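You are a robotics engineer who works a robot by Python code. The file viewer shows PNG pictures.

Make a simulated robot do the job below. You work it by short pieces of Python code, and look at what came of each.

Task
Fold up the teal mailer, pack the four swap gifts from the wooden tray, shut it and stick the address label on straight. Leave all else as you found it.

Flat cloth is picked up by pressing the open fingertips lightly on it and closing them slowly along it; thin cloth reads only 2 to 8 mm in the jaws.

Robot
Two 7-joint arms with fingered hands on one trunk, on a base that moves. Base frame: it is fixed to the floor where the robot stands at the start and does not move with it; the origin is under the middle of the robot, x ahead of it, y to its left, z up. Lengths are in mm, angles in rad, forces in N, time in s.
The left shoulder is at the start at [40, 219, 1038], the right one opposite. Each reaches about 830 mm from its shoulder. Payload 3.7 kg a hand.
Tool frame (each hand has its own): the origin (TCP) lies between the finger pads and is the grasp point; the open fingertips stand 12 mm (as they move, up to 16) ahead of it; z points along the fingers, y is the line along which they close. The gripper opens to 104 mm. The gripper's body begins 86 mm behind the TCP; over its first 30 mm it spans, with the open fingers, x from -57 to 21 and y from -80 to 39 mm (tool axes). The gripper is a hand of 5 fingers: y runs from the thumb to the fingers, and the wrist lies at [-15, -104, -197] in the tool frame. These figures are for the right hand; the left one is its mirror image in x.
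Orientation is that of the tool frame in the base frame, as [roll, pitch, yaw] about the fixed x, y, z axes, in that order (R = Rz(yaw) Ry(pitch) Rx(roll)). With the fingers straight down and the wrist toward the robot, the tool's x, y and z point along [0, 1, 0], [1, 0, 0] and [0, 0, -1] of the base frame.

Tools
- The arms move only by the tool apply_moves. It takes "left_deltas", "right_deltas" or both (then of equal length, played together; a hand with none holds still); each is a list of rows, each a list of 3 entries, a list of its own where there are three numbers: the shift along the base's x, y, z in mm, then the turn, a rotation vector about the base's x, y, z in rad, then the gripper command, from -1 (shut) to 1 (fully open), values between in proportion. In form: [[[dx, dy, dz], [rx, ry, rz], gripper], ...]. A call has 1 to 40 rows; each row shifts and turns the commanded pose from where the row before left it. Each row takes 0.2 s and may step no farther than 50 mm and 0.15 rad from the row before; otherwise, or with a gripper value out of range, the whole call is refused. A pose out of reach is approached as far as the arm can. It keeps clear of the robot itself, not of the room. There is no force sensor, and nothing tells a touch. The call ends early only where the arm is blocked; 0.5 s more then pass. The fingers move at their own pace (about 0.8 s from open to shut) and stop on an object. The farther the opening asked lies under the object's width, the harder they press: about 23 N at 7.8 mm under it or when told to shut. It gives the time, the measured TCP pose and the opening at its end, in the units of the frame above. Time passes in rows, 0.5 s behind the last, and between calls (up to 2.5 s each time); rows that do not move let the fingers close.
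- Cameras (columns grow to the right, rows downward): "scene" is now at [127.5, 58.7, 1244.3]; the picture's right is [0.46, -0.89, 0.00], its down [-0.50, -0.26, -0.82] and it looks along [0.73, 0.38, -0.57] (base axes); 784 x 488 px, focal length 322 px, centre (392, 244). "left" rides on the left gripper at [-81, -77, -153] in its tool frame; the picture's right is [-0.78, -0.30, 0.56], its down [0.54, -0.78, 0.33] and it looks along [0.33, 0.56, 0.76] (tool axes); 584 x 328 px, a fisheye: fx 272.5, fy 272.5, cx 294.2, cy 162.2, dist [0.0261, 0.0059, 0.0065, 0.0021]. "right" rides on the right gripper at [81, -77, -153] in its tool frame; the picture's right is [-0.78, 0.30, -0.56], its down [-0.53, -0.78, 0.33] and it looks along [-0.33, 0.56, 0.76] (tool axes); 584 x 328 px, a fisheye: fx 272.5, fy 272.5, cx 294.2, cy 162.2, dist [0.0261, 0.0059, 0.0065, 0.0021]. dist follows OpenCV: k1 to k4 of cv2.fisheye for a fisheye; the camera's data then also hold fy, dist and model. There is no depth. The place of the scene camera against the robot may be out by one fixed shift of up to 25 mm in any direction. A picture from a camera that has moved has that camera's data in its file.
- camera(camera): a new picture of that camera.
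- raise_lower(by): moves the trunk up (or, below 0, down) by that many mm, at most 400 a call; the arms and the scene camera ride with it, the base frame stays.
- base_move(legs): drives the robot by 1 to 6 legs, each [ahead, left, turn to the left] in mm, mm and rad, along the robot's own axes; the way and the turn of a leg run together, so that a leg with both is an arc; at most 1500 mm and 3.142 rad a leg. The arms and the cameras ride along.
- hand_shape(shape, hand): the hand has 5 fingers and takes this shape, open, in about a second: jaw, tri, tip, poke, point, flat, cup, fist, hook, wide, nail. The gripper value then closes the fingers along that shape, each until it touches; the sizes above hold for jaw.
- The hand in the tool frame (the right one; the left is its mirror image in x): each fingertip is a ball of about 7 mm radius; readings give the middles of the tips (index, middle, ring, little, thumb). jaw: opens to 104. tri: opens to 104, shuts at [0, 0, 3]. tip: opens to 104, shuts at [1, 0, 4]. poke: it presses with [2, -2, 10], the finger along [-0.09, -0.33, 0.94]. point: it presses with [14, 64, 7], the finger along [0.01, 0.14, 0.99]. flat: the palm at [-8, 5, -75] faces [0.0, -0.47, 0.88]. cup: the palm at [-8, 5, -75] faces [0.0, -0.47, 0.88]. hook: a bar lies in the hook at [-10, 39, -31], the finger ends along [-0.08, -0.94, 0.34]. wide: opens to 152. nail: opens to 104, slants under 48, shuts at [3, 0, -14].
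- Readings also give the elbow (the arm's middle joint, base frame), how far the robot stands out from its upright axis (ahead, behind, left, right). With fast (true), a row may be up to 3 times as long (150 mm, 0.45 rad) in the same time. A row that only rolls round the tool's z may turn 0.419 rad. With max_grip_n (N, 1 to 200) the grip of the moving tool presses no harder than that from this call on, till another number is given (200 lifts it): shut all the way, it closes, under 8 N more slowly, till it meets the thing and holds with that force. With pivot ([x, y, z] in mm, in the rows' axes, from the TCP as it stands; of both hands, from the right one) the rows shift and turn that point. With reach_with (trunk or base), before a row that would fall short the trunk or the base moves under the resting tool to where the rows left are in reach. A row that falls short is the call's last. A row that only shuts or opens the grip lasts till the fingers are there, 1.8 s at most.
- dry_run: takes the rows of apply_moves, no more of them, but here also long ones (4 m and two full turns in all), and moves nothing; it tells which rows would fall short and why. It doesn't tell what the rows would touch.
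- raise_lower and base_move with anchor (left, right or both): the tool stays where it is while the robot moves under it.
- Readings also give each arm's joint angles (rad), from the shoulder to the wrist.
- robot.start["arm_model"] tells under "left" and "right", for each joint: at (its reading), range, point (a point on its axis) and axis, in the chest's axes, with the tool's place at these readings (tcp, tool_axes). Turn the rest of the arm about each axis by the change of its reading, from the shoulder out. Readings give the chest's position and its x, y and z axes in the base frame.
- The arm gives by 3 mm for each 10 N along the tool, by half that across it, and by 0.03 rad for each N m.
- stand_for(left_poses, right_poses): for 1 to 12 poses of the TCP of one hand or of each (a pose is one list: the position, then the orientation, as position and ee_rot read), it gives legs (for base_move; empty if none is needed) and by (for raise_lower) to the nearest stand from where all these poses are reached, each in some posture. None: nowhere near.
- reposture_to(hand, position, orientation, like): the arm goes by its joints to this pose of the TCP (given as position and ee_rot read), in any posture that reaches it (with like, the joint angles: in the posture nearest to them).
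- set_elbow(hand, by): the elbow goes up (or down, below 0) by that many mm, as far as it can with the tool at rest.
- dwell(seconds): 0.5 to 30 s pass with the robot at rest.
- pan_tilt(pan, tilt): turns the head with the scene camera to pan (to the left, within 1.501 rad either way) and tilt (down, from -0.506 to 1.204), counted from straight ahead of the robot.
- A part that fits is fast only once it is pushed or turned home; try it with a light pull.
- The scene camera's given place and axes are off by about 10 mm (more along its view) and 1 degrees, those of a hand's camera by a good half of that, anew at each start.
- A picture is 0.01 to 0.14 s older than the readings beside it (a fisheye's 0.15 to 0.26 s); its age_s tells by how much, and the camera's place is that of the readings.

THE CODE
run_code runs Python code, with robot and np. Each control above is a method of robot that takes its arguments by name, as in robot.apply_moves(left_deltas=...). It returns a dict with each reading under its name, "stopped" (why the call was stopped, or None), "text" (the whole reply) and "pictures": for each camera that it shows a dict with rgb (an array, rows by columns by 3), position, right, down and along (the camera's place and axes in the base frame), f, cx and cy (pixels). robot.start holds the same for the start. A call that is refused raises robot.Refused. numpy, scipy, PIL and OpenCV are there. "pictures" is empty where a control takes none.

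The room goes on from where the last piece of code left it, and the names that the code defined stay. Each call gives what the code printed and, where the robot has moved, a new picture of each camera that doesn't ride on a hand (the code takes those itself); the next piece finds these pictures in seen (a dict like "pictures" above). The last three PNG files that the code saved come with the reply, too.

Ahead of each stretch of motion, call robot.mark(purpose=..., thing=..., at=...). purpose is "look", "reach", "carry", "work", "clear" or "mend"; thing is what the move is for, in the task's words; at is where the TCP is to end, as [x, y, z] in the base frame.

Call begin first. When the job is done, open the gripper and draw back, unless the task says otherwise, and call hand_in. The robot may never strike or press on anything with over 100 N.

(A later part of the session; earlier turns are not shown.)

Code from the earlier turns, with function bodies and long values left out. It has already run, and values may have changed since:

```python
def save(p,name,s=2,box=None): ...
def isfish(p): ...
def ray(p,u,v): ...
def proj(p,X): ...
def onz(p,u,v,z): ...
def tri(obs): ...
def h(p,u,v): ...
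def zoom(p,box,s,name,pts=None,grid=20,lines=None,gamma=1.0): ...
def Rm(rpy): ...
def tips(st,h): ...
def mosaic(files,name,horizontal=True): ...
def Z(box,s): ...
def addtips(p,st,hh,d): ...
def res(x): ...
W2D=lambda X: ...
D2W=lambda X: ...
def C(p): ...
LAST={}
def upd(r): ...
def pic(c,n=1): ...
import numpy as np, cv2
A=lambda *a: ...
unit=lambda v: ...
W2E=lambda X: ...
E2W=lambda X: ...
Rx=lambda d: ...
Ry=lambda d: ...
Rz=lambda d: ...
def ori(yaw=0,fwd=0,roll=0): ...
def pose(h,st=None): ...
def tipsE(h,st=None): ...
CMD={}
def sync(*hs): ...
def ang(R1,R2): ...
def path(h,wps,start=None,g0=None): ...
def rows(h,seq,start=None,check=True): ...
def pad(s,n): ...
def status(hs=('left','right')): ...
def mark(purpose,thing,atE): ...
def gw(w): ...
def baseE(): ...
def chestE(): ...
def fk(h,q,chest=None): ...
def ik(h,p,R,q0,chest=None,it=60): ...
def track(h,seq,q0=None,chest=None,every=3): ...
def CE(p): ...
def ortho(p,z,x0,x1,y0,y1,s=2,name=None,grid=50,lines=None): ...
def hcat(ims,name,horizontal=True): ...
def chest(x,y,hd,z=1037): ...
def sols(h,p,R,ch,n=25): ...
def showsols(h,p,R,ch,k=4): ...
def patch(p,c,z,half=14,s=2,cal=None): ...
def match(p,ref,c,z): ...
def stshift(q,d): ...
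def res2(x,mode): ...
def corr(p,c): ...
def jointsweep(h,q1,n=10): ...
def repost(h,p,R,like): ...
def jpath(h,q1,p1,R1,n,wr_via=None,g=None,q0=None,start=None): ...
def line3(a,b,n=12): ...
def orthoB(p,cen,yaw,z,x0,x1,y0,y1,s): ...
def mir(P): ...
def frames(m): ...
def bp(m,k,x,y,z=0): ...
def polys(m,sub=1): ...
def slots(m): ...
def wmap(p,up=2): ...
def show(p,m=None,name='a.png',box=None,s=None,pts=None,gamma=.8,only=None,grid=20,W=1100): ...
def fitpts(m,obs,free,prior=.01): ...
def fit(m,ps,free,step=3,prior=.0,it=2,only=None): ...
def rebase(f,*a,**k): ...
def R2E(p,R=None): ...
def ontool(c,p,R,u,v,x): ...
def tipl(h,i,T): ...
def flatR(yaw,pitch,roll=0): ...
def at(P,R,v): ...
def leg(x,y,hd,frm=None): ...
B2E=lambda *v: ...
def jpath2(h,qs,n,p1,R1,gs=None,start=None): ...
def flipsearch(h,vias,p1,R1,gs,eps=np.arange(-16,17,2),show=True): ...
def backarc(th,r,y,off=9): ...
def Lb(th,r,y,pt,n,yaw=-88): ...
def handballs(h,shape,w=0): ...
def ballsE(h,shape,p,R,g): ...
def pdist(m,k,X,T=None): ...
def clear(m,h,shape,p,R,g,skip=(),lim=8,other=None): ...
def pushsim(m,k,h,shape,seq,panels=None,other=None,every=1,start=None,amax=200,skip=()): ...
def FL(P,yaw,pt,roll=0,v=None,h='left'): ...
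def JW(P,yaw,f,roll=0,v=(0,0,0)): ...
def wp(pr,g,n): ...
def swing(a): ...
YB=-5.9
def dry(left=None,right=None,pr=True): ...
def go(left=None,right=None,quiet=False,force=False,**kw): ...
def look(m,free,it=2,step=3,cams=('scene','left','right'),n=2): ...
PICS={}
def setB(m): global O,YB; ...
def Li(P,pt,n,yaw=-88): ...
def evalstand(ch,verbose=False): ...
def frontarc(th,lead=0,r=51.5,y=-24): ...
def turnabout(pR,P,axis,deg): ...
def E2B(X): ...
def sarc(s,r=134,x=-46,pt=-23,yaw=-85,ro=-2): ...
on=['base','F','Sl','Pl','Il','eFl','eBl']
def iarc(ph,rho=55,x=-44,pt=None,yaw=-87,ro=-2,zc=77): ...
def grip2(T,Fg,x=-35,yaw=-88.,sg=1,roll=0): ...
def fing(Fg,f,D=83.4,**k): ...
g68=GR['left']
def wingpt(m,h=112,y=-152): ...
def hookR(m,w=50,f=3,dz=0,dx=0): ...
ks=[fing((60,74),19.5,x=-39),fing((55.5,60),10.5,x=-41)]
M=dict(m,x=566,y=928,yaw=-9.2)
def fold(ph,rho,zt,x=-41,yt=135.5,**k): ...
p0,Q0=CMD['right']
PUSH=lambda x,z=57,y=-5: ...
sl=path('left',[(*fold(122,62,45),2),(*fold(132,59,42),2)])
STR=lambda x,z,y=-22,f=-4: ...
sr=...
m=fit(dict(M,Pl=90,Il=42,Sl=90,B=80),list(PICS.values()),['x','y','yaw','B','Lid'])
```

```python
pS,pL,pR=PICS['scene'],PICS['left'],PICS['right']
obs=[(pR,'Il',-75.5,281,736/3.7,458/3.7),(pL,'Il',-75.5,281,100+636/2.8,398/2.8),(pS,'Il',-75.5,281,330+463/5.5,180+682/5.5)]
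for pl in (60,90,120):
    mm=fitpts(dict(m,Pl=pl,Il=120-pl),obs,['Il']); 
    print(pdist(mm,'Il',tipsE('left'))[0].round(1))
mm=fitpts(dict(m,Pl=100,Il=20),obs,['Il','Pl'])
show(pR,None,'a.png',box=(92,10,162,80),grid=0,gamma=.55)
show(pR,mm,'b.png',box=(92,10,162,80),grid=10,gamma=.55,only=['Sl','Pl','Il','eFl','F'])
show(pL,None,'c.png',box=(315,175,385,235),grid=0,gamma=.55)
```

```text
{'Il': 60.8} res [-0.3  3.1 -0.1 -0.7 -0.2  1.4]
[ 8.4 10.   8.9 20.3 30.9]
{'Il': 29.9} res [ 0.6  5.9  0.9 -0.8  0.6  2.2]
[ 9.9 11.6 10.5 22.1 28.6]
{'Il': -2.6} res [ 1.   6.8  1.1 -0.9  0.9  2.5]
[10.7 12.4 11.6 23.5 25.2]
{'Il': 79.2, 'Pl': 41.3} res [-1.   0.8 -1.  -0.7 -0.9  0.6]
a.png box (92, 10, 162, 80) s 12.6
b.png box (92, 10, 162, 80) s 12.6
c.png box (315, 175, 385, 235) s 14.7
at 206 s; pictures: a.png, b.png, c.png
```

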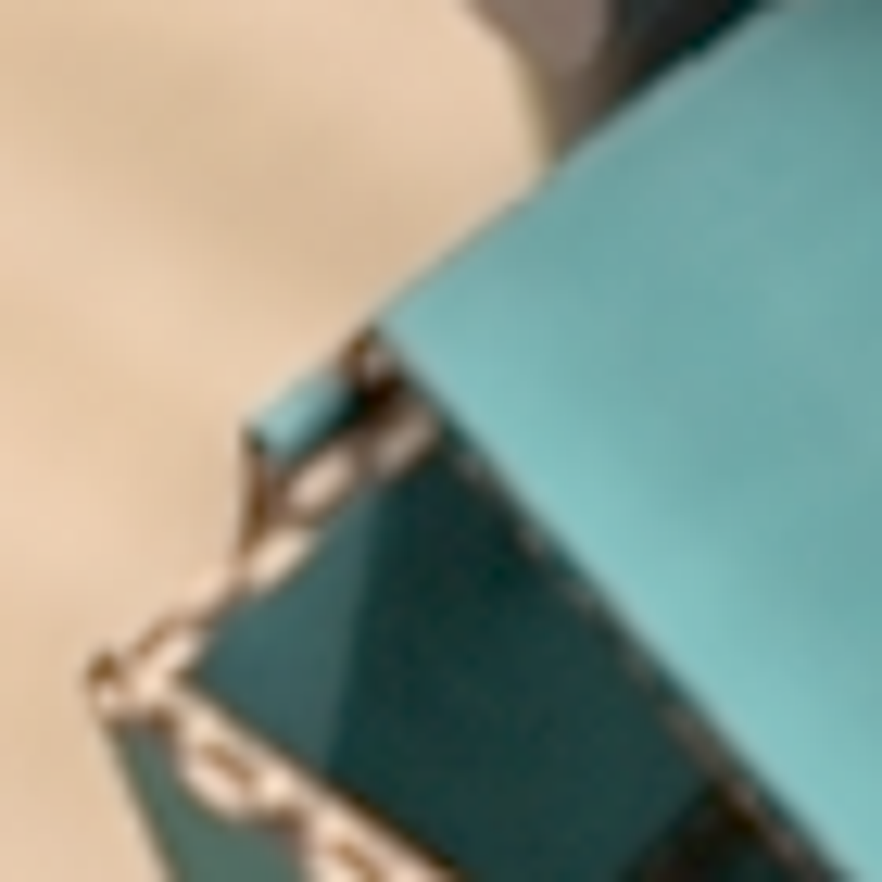

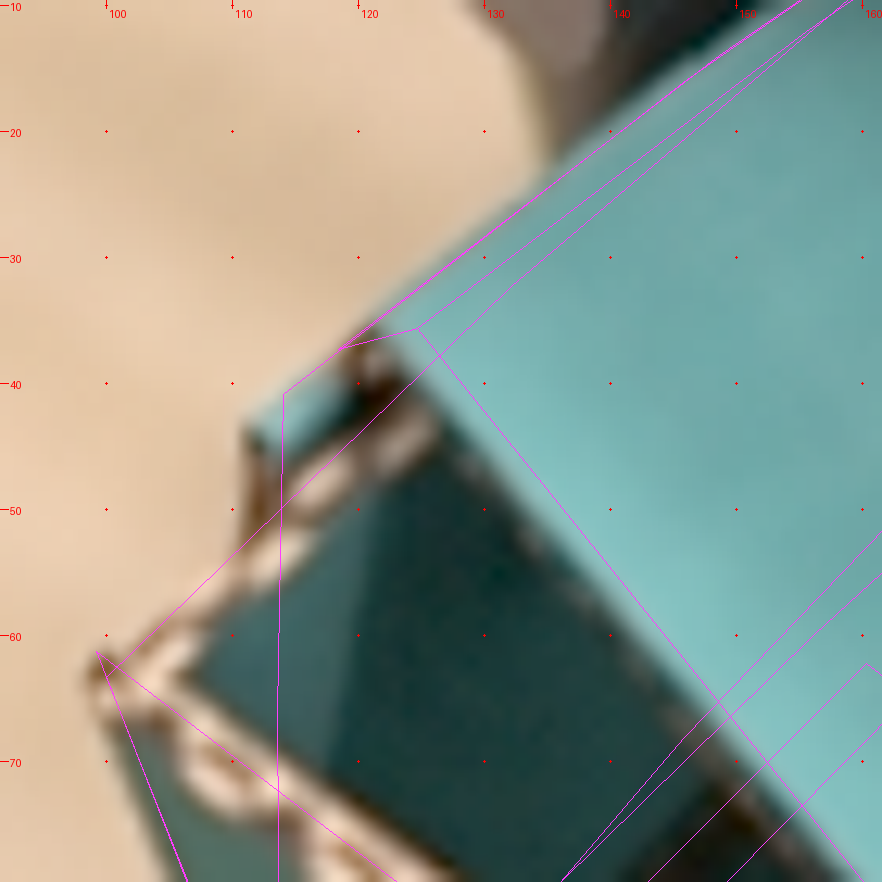

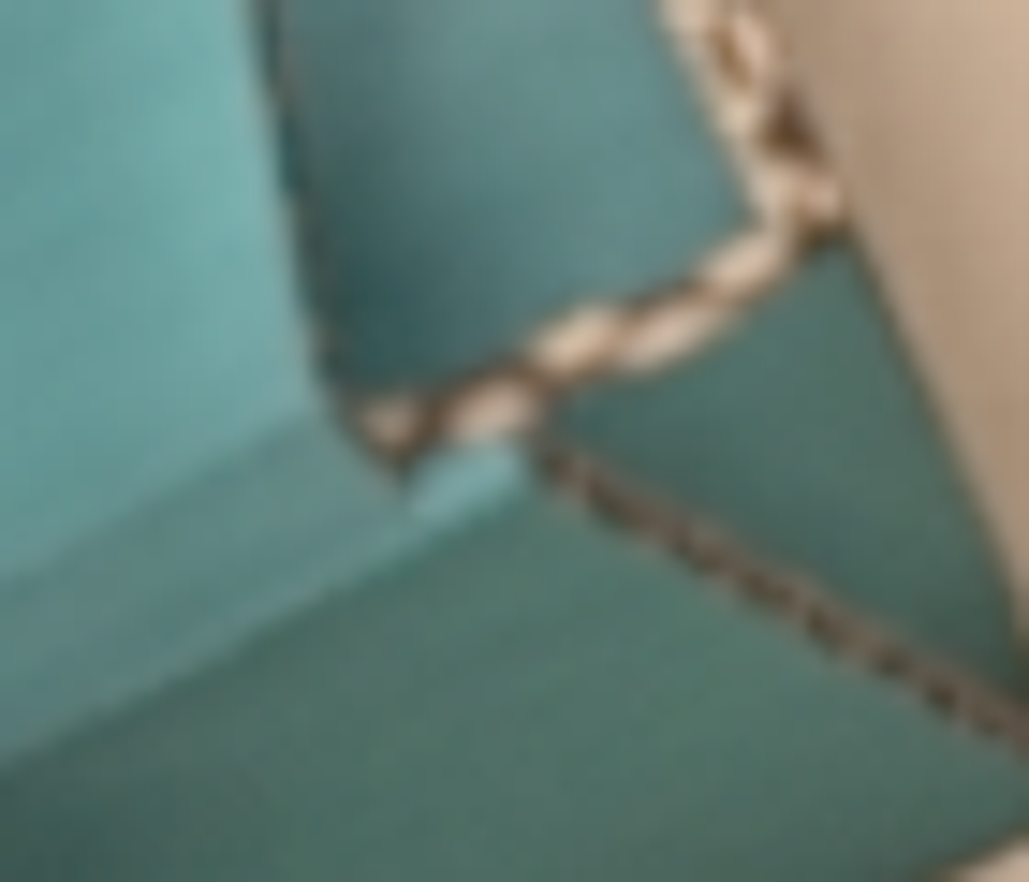

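```python
M=dict(m,Pl=59,Il=60,y=927.4); setB(M)
LH=grip2((136,50),(55.5,58),x=-41)
sl=path('left',[(*LH,2)]); sl=[(p,R,LH[2]) for p,R,g in sl]
P1=JW((-92.5,-22,51),6,-6,0); P1d=(P1[0]-A(0,0,3.5),P1[1])
P2=JW((-81.5,-22,46.5),6,-17,0)
sr=path('right',[wp(P1,gw(44),2)])+[(P1[0],P1[1],-1)]
sr+=path('right',[wp(P1d,-1,1),wp(P2,-1,4)],start=P1,g0=-1)
mark('work','teal mailer: front wall upright',sr[-1][0])
go(sl,sr)
look(M,[])
print(LAST['left_fingertips'],E2B(tipsE('left')).round(1))
m=fit(dict(M,F=89),list(PICS.values()),['x','y','yaw','B','Lid'])
show(PICS['scene'],m,'a.png',box=(330,180,520,340),grid=10,only=on); show(PICS['left'],m,'b.png',box=(100,0,500,300),only=on,grid=0); show(PICS['right'],m,'c.png',box=(0,0,300,170),grid=0,only=on)
```

```text
left at [ 540.9 1028.7  911.3] err [-1.   0.6  1.8] rot err [ 0.3 -0.2  0. ] w 66.8 elbow [ 441. 1417. 1090.] q [1.16, 0.85, -1.25, 1.76, -1.41, 0.98, 2.5]
right at [482.2 918.9 901.2] err [0.  0.5 2.7] rot err [ 0.1 -0.6  0. ] w 0.2 elbow [ 275.  673. 1044.] q [1.12, 0.34, -1.2, 1.82, 0.88, -1.68, 1.02]
[[-5.6, 40.6, 4.3], [11.7, 39.8, 3.5], [26.7, 41.6, 0.7], [43.2, 42.3, -12.5], [0.2, -42.2, 3.0]] [[-44.8  55.1  59.3]
 [-27.6  56.6  60. ]
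 [-12.6  55.6  63.1]
 [  3.9  56.9  76.3]
 [-41.9 137.7  51.9]]
{'x': 563.3, 'y': 928.0, 'yaw': -9.8, 'B': 82.5, 'Lid': 27.7}
a.png box (330, 180, 520, 340) s 5.5
b.png box (100, 0, 500, 300) s 2.8
c.png box (0, 0, 300, 170) s 3.7
at 210 s; pictures: scene, a.png, b.png, c.png
```

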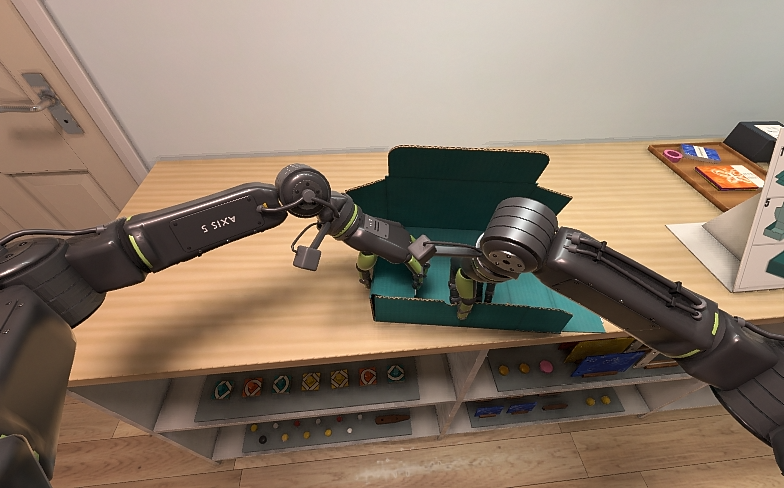

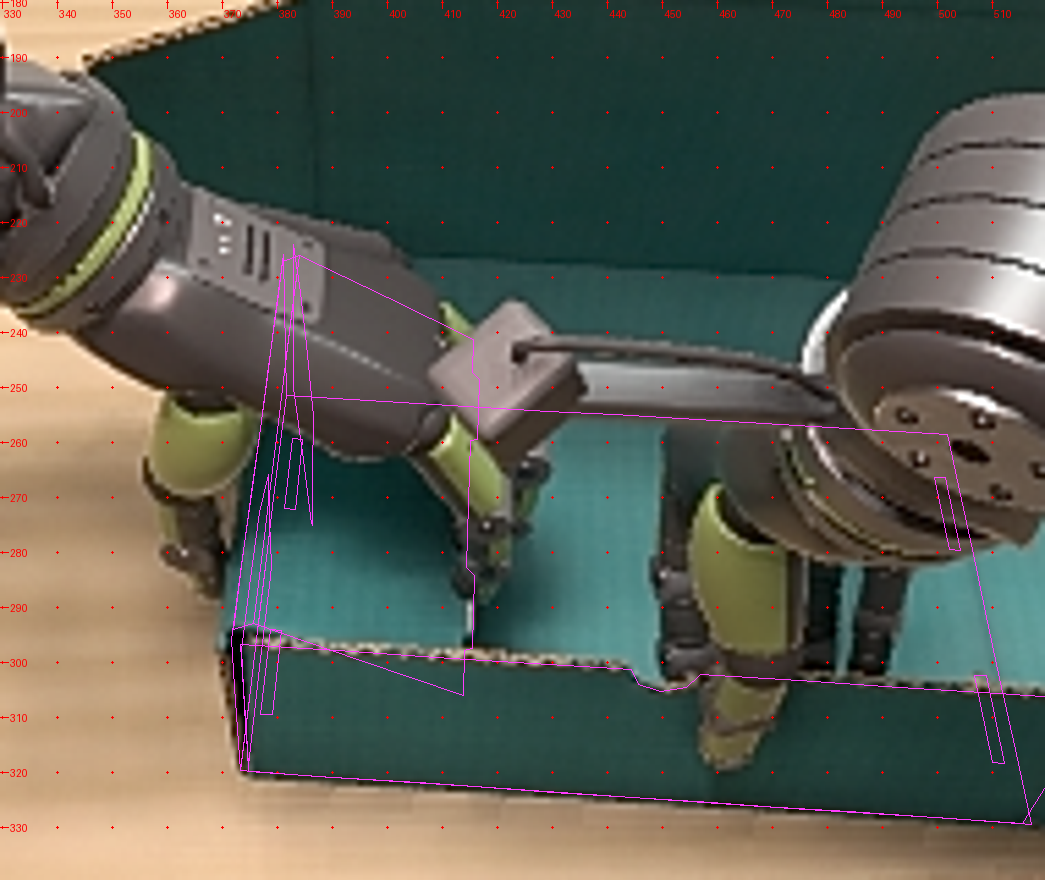

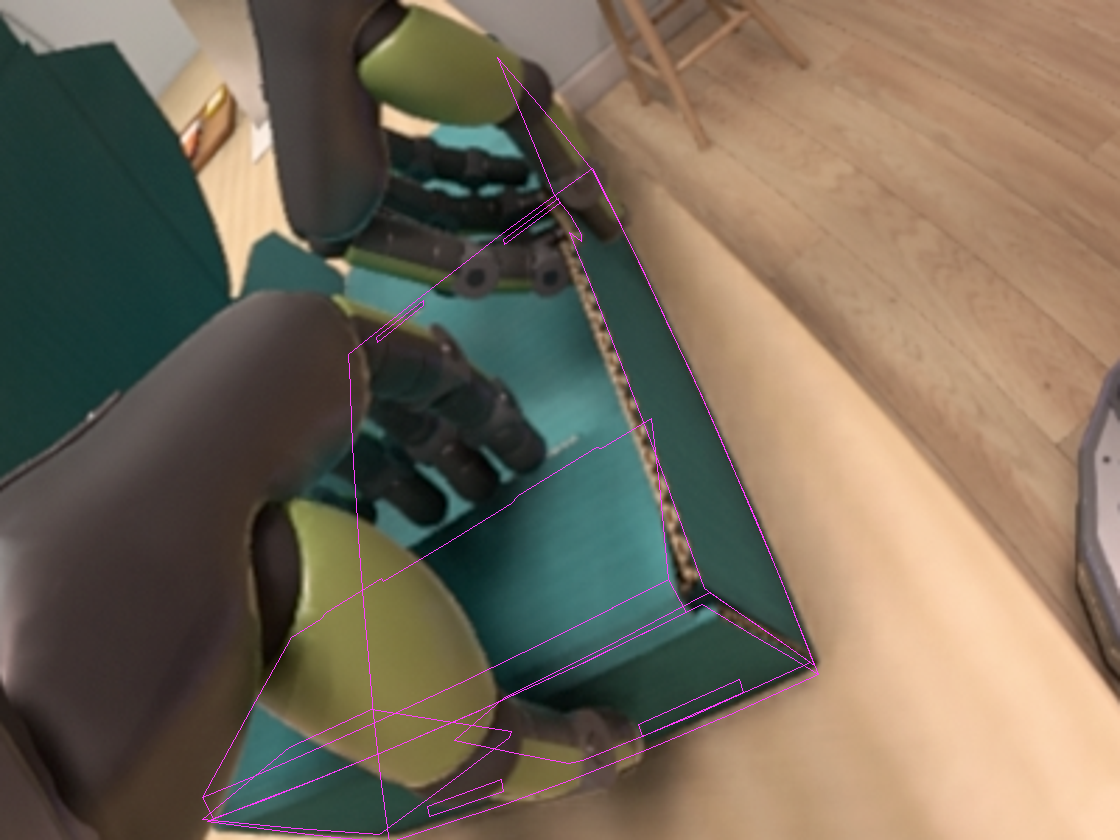

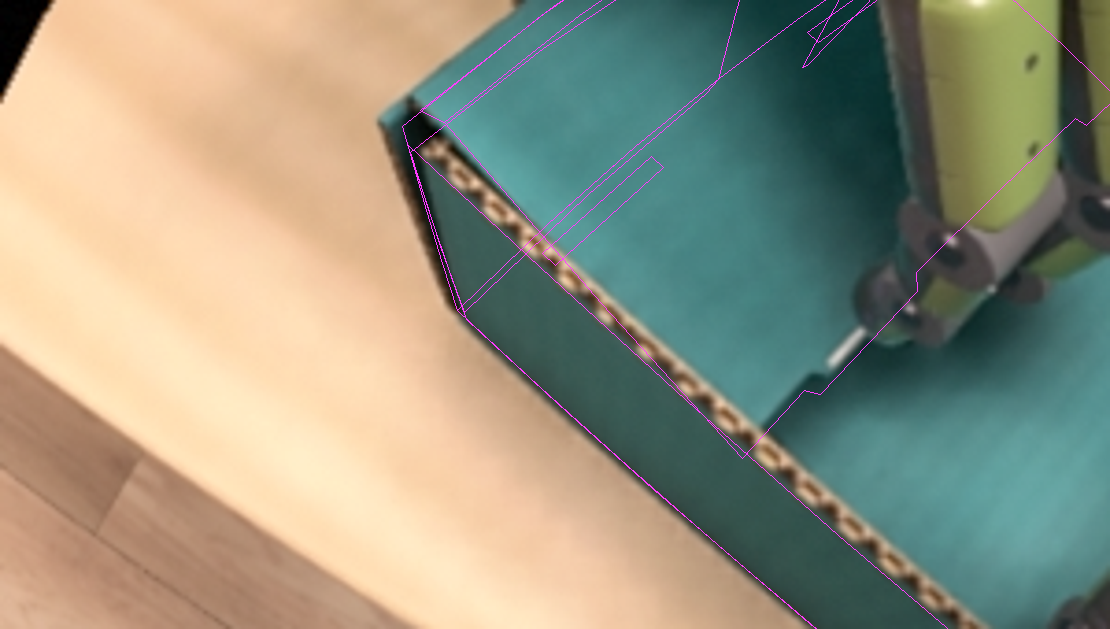

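```python
M=dict(m,F=90,y=928.5); setB(M)
def fold(ph,rho,zt,x=-41,yt=135.5,**k):
    t=np.radians(ph); c=A(126.3-7*np.sin(t/2),75.2+7*np.cos(t/2))
    Fg=c+(-rho*np.sin(t)+9*np.cos(t),rho*np.cos(t)+9*np.sin(t)); return grip2((yt,zt),Fg,x=x,**k)
sl=path('left',[(*fold(128,63,45),2),(*fold(142,59,40),3)])
print([round((s[2]+1)*52,1) for s in sl])
mark('work','teal mailer: roll the left inner wall down',sl[-1][0])
go(sl)
look(M,[])
print(LAST['left_fingertips'],E2B(tipsE('left')).round(1))
m=dict(M,Pl=71,Il=71)
show(PICS['scene'],m,'a.png',box=(330,180,520,340),grid=10,only=on); show(PICS['left'],m,'b.png',box=(100,0,500,300),only=on,grid=0); show(PICS['right'],m,'c.png',box=(0,0,300,170),grid=0,only=on)
```

```text
[60.8, 55.7, 51.9, 48.1, 44.3]
left at [ 541.8 1038.4  894.7] err [-0.1 -0.6  1. ] rot err [0.2 0.2 0.2] w 44.4 elbow [ 446. 1401. 1093.] q [1.21, 0.81, -1.32, 1.74, -1.5, 1.08, 2.58]
[[-6.2, 27.1, 3.2], [11.3, 27.5, 3.0], [27.2, 29.1, 1.3], [43.0, 33.0, -12.3], [0.2, -27.0, 2.5]] [[-45.1  77.5  38.3]
 [-27.6  77.8  38.4]
 [-11.6  76.7  40. ]
 [  4.4  72.8  53.3]
 [-40.8 131.7  41.4]]
a.png box (330, 180, 520, 340) s 5.5
b.png box (100, 0, 500, 300) s 2.8
c.png box (0, 0, 300, 170) s 3.7
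at 211 s; pictures: scene, a.png, b.png, c.png
```

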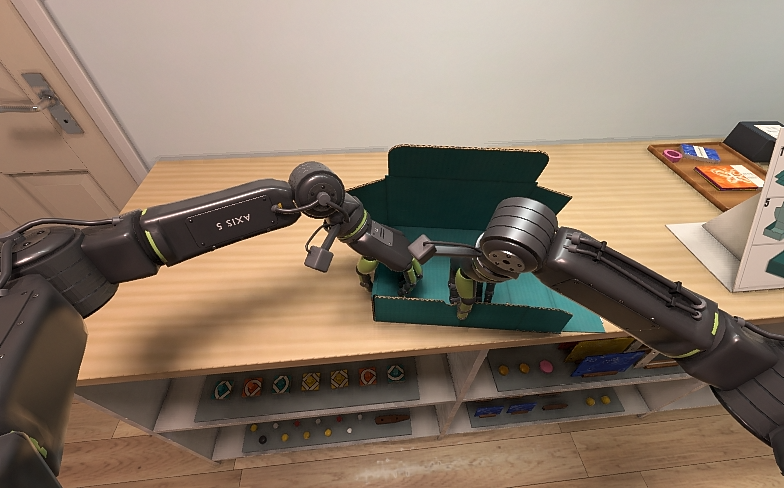

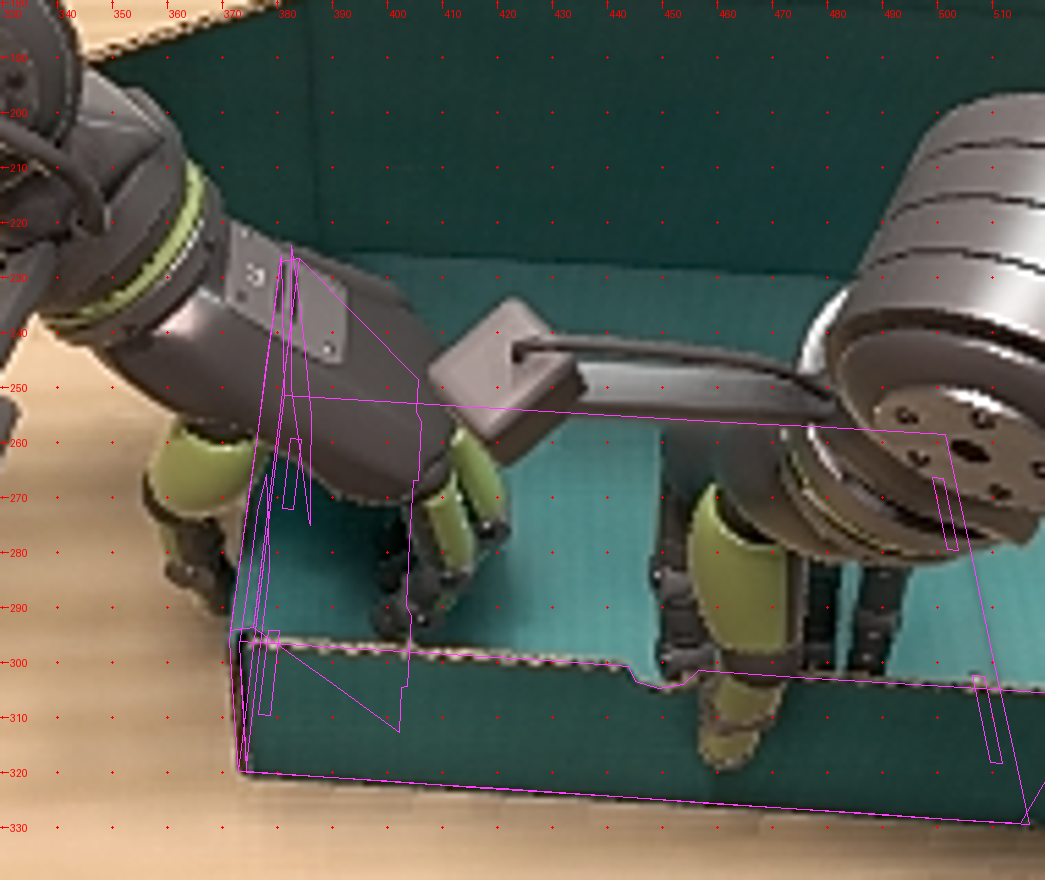

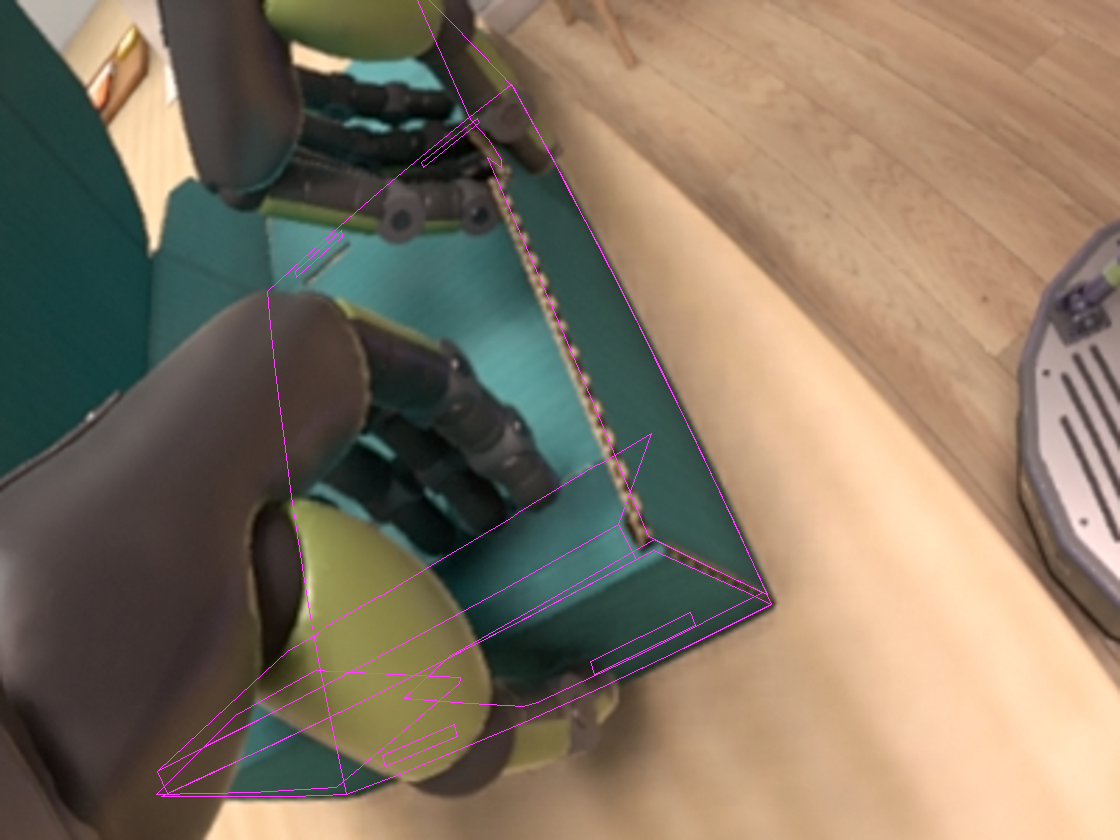

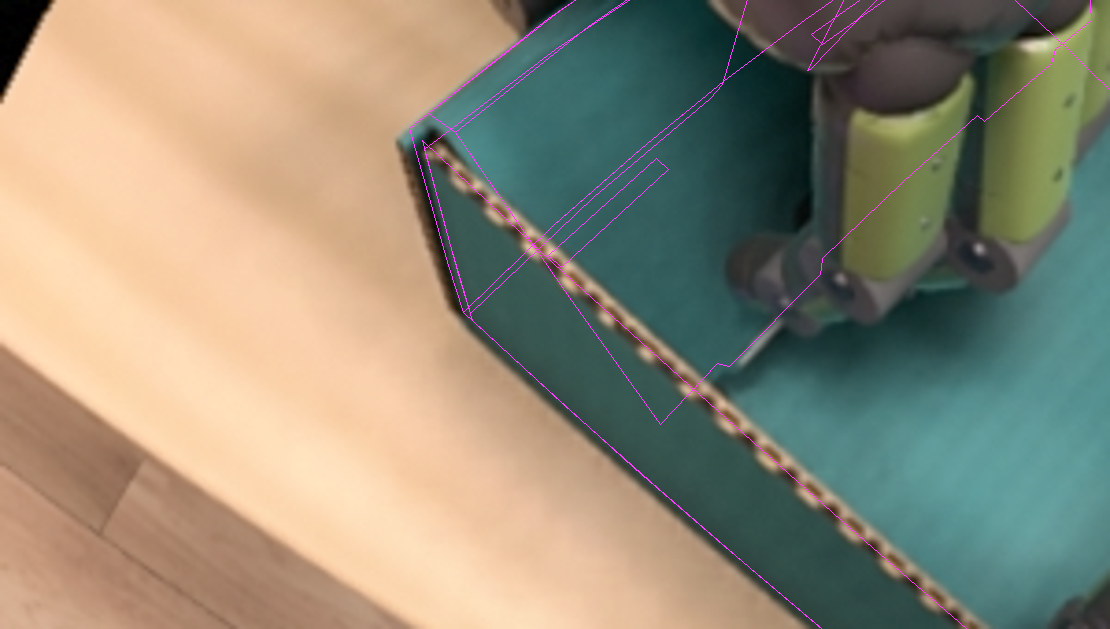

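```python
def clampP(y,z,f=0,x=-41,yaw=-88): return JW((x,y,z),yaw,f,0)
sl=path('left',[(*clampP(112,35),gw(32),2),(*clampP(118,31),gw(20),2)])
mark('work','teal mailer: press the left inner wall out against the ears',sl[-1][0])
go(sl)
print(LAST['left_fingertips'],E2B(tipsE('left')).round(1))
e=pose('left')[0]-CMD['left'][0]
if np.linalg.norm(e)<4 and LAST['left_gripper_width']<23:
    sl=path('left',[(*clampP(121.5,30),gw(13),1),(*clampP(122.5,30),-1,2)])
    r=go(sl); print(r['text'][:1500])
look(M,[])
print(LAST['left_fingertips'],E2B(tipsE('left')).round(1))
m=fit(dict(M,Pl=90,Il=90),list(PICS.values()),['x','y','yaw','B','Lid'])
show(PICS['scene'],m,'a.png',box=(330,180,520,340),grid=10,only=on); show(PICS['left'],m,'b.png',box=(100,0,500,300),only=on,grid=0); show(PICS['right'],m,'c.png',box=(0,0,300,170),grid=0,only=on)
```

```text
left at [ 542.9 1056.7  887.2] err [-0.1  5.   4.2] rot err [ 0.2 -0.   0.5] w 20.4 elbow [ 435. 1417. 1091.] q [1.17, 0.87, -1.3, 1.75, -1.47, 1.04, 2.51]
[[-6.9, 10.6, 1.8], [10.9, 13.4, 1.8], [26.5, 14.5, -0.8], [42.7, 17.5, -11.3], [0.3, -8.0, -1.5]] [[-48.4 112.   33.4]
 [-30.5 110.   33.4]
 [-14.9 109.5  35.9]
 [  1.4 107.2  46.4]
 [-42.  130.9  36.7]]
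[[-6.9, 10.6, 1.8], [10.9, 13.4, 1.8], [26.5, 14.5, -0.8], [42.7, 17.5, -11.3], [0.3, -8.0, -1.5]] [[-48.4 112.   33.4]
 [-30.5 110.   33.4]
 [-14.9 109.5  35.9]
 [  1.4 107.2  46.4]
 [-42.  130.9  36.7]]
{'x': 562.9, 'y': 927.4, 'yaw': -9.7, 'B': 83.6, 'Lid': 26.0}
a.png box (330, 180, 520, 340) s 5.5
b.png box (100, 0, 500, 300) s 2.8
c.png box (0, 0, 300, 170) s 3.7
at 212 s; pictures: scene, a.png, b.png, c.png
```

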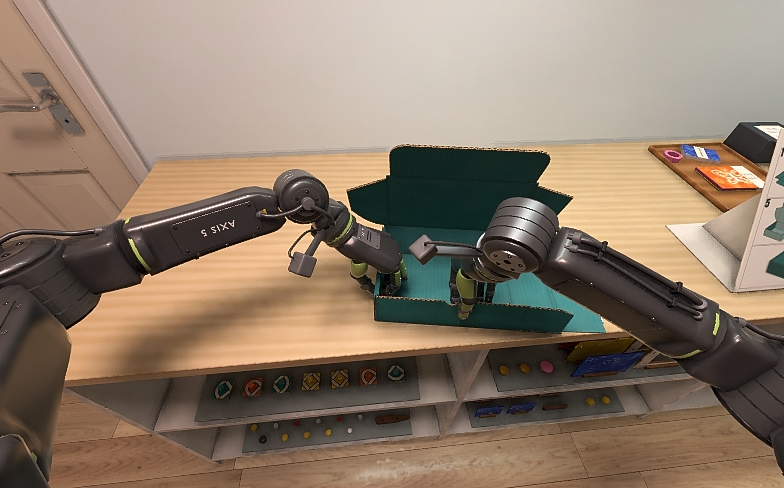

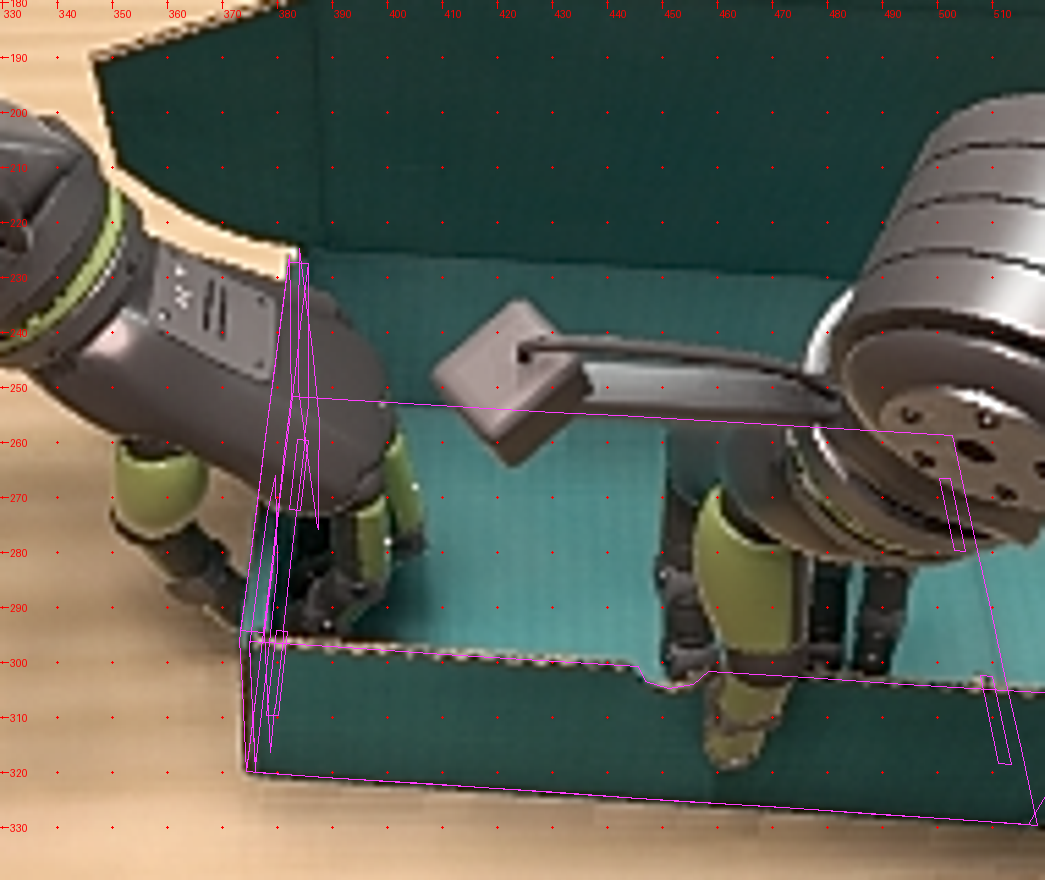

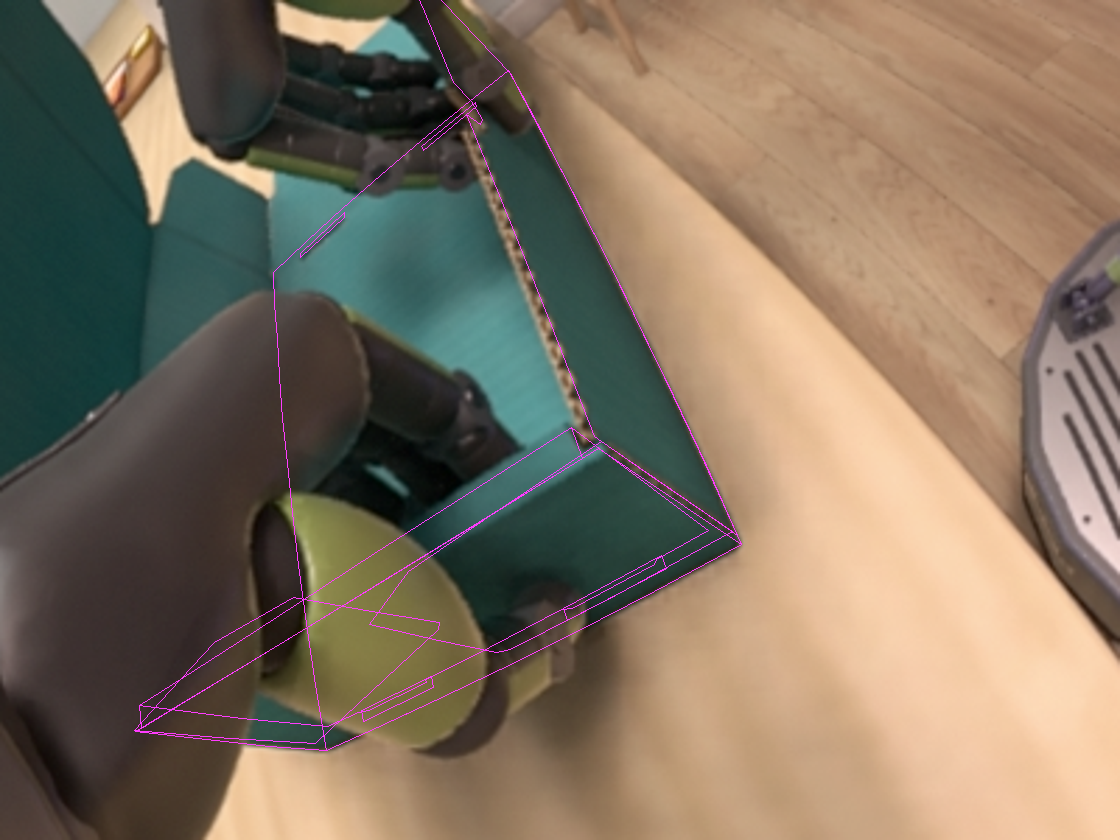

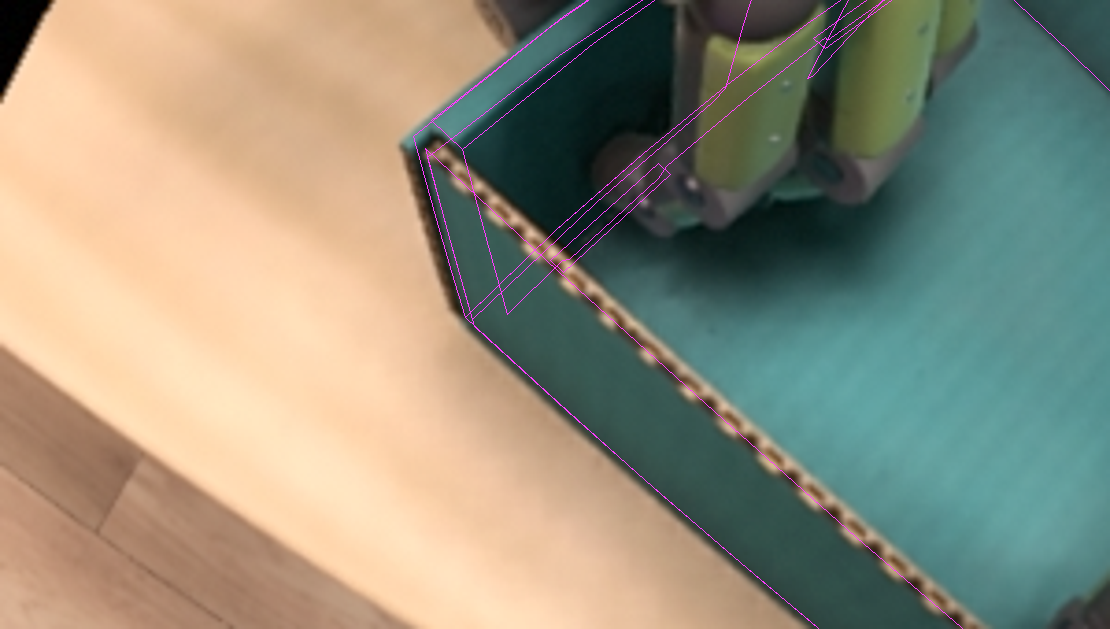

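```python
print(LAST['text'])
M=dict(m,y=928.2); setB(M)
show(PICS['right'],None,'a.png',box=(130,0,260,100),grid=0,gamma=.45)
show(PICS['right'],M,'b.png',box=(130,0,260,100),grid=10,gamma=.45,only=['Il','base'])
```

```text
time_s: 212.2
left_position: [-518.3, 1069.0, 887.2]
left_ee_rot: [-3.138, 0.0, 0.798]
left_gripper_width: 20.4
left_shape: jaw
left_fingertips: [[-6.9, 10.6, 1.8], [10.9, 13.4, 1.8], [26.5, 14.5, -0.8], [42.7, 17.5, -11.3], [0.3, -8.0, -1.5]]
left_joint angles: [1.169, 0.866, -1.299, 1.752, -1.47, 1.037, 2.506]
left_elbow: [-870.7, 1199.5, 1090.7]
right_position: [-444.9, 938.2, 901.2]
right_ee_rot: [-2.854, -0.001, 2.447]
right_gripper_width: 0.2
right_shape: jaw
right_fingertips: [[8.0, 5.3, 2.9], [-13.1, 3.5, 2.4], [-28.2, 0.2, 0.2], [-43.7, 2.1, -11.8], [0.8, -9.2, 3.9]]
right_joint angles: [1.121, 0.346, -1.199, 1.815, 0.883, -1.672, 1.012]
right_elbow: [-374.6, 625.2, 1047.0]
left joints allow a turn about the tool's z of: [3.142, -0.349]
trunk travel left (down, up): [-407.0, 64.0]
robot x, y, heading: [-811.7, 690.2, 0.61]
stands out: [523.0, 339.0, 523.0, 374.0]
chest position: [-812.9, 695.4, 1170.3]
chest axes: [[0.8176, 0.5758, -0.0008], [-0.5758, 0.8176, -0.0017], [-0.0003, 0.0019, 1.0]]
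head pan, tilt: [0.201, 0.801]
a.png box (130, 0, 260, 100) s 8.5
b.png box (130, 0, 260, 100) s 8.5
at 212 s; pictures: a.png, b.png
```

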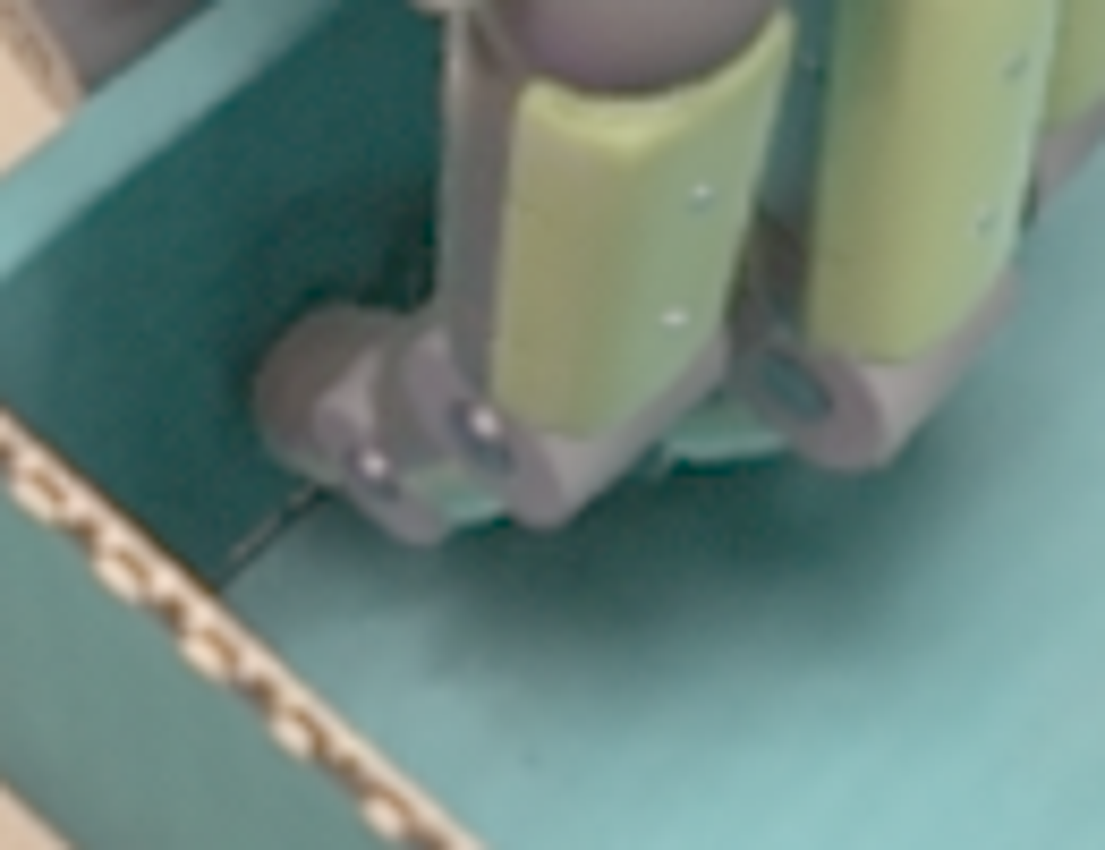

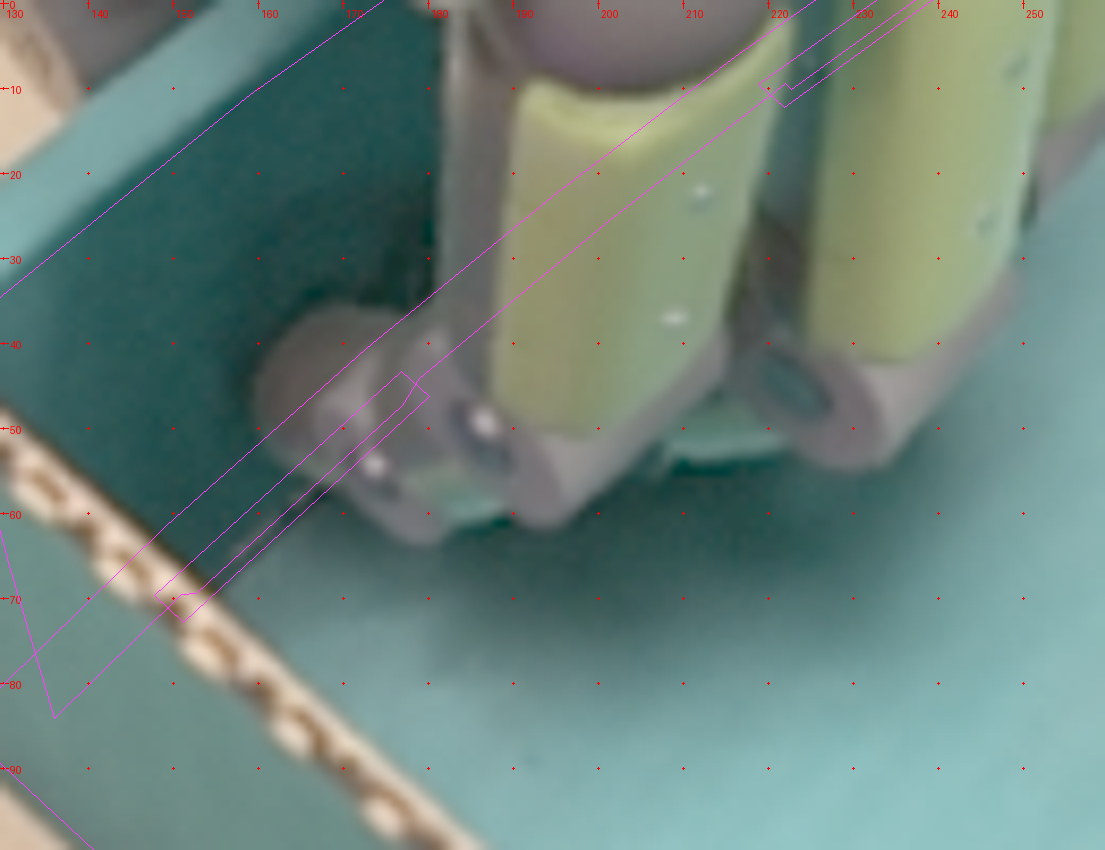

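```python
print(E2B(pose('left')[0]))
sl=path('left',[(*clampP(122.3,31.5),gw(12),1),(*clampP(122.5,31),-1,1),(*clampP(122.5,29.5),-1,2)])
mark('work','teal mailer: press the left inner wall out and down',sl[-1][0])
r=go(sl); print([l for l in r['text'].split('\n') if l.split(':')[0] not in ('time_s',) and not l.startswith(('left_','right_'))])
look(M,[])
print(LAST['left_fingertips'],E2B(tipsE('left')).round(1))
show(PICS['right'],None,'a.png',box=(100,0,260,110),grid=0,gamma=.45)
show(PICS['scene'],M,'b.png',box=(330,180,520,340),grid=10,only=on); show(PICS['left'],None,'c.png',box=(200,80,400,280),grid=0)
```

```text
[-41.4 123.3  35.2]
left at [ 542.9 1055.7  887.8] err [-0.2 -0.2  6.3] rot err [-0.1  0.   0.1] w 13.5 elbow [ 433. 1418. 1089.] q [1.16, 0.87, -1.3, 1.75, -1.46, 1.03, 2.5]
["left joints allow a turn about the tool's z of: [3.142, -0.349]", 'trunk travel left (down, up): [-407.0, 64.0]', 'robot x, y, heading: [-811.5, 690.1, 0.608]', 'stands out: [523.0, 339.0, 523.0, 374.0]', 'chest position: [-812.5, 694.4, 1170.7]', 'chest axes: [[0.8178, 0.5754, -0.0012], [-0.5754, 0.8178, -0.0007], [0.0006, 0.0012, 1.0]]', 'head pan, tilt: [0.201, 0.801]']
[[-4.9, 10.4, 2.0], [11.4, 11.5, 2.5], [27.5, 11.9, 1.7], [43.2, 12.9, -12.5], [0.9, -7.7, 0.8]] [[-45.7 111.7  33.8]
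 [-29.4 111.2  33.3]
 [-13.3 111.4  34.1]
 [  2.5 111.   48.3]
 [-40.6 130.   35. ]]
a.png box (100, 0, 260, 110) s 6.9
b.png box (330, 180, 520, 340) s 5.5
c.png box (200, 80, 400, 280) s 4.4
at 213 s; pictures: scene, a.png, b.png, c.png
```

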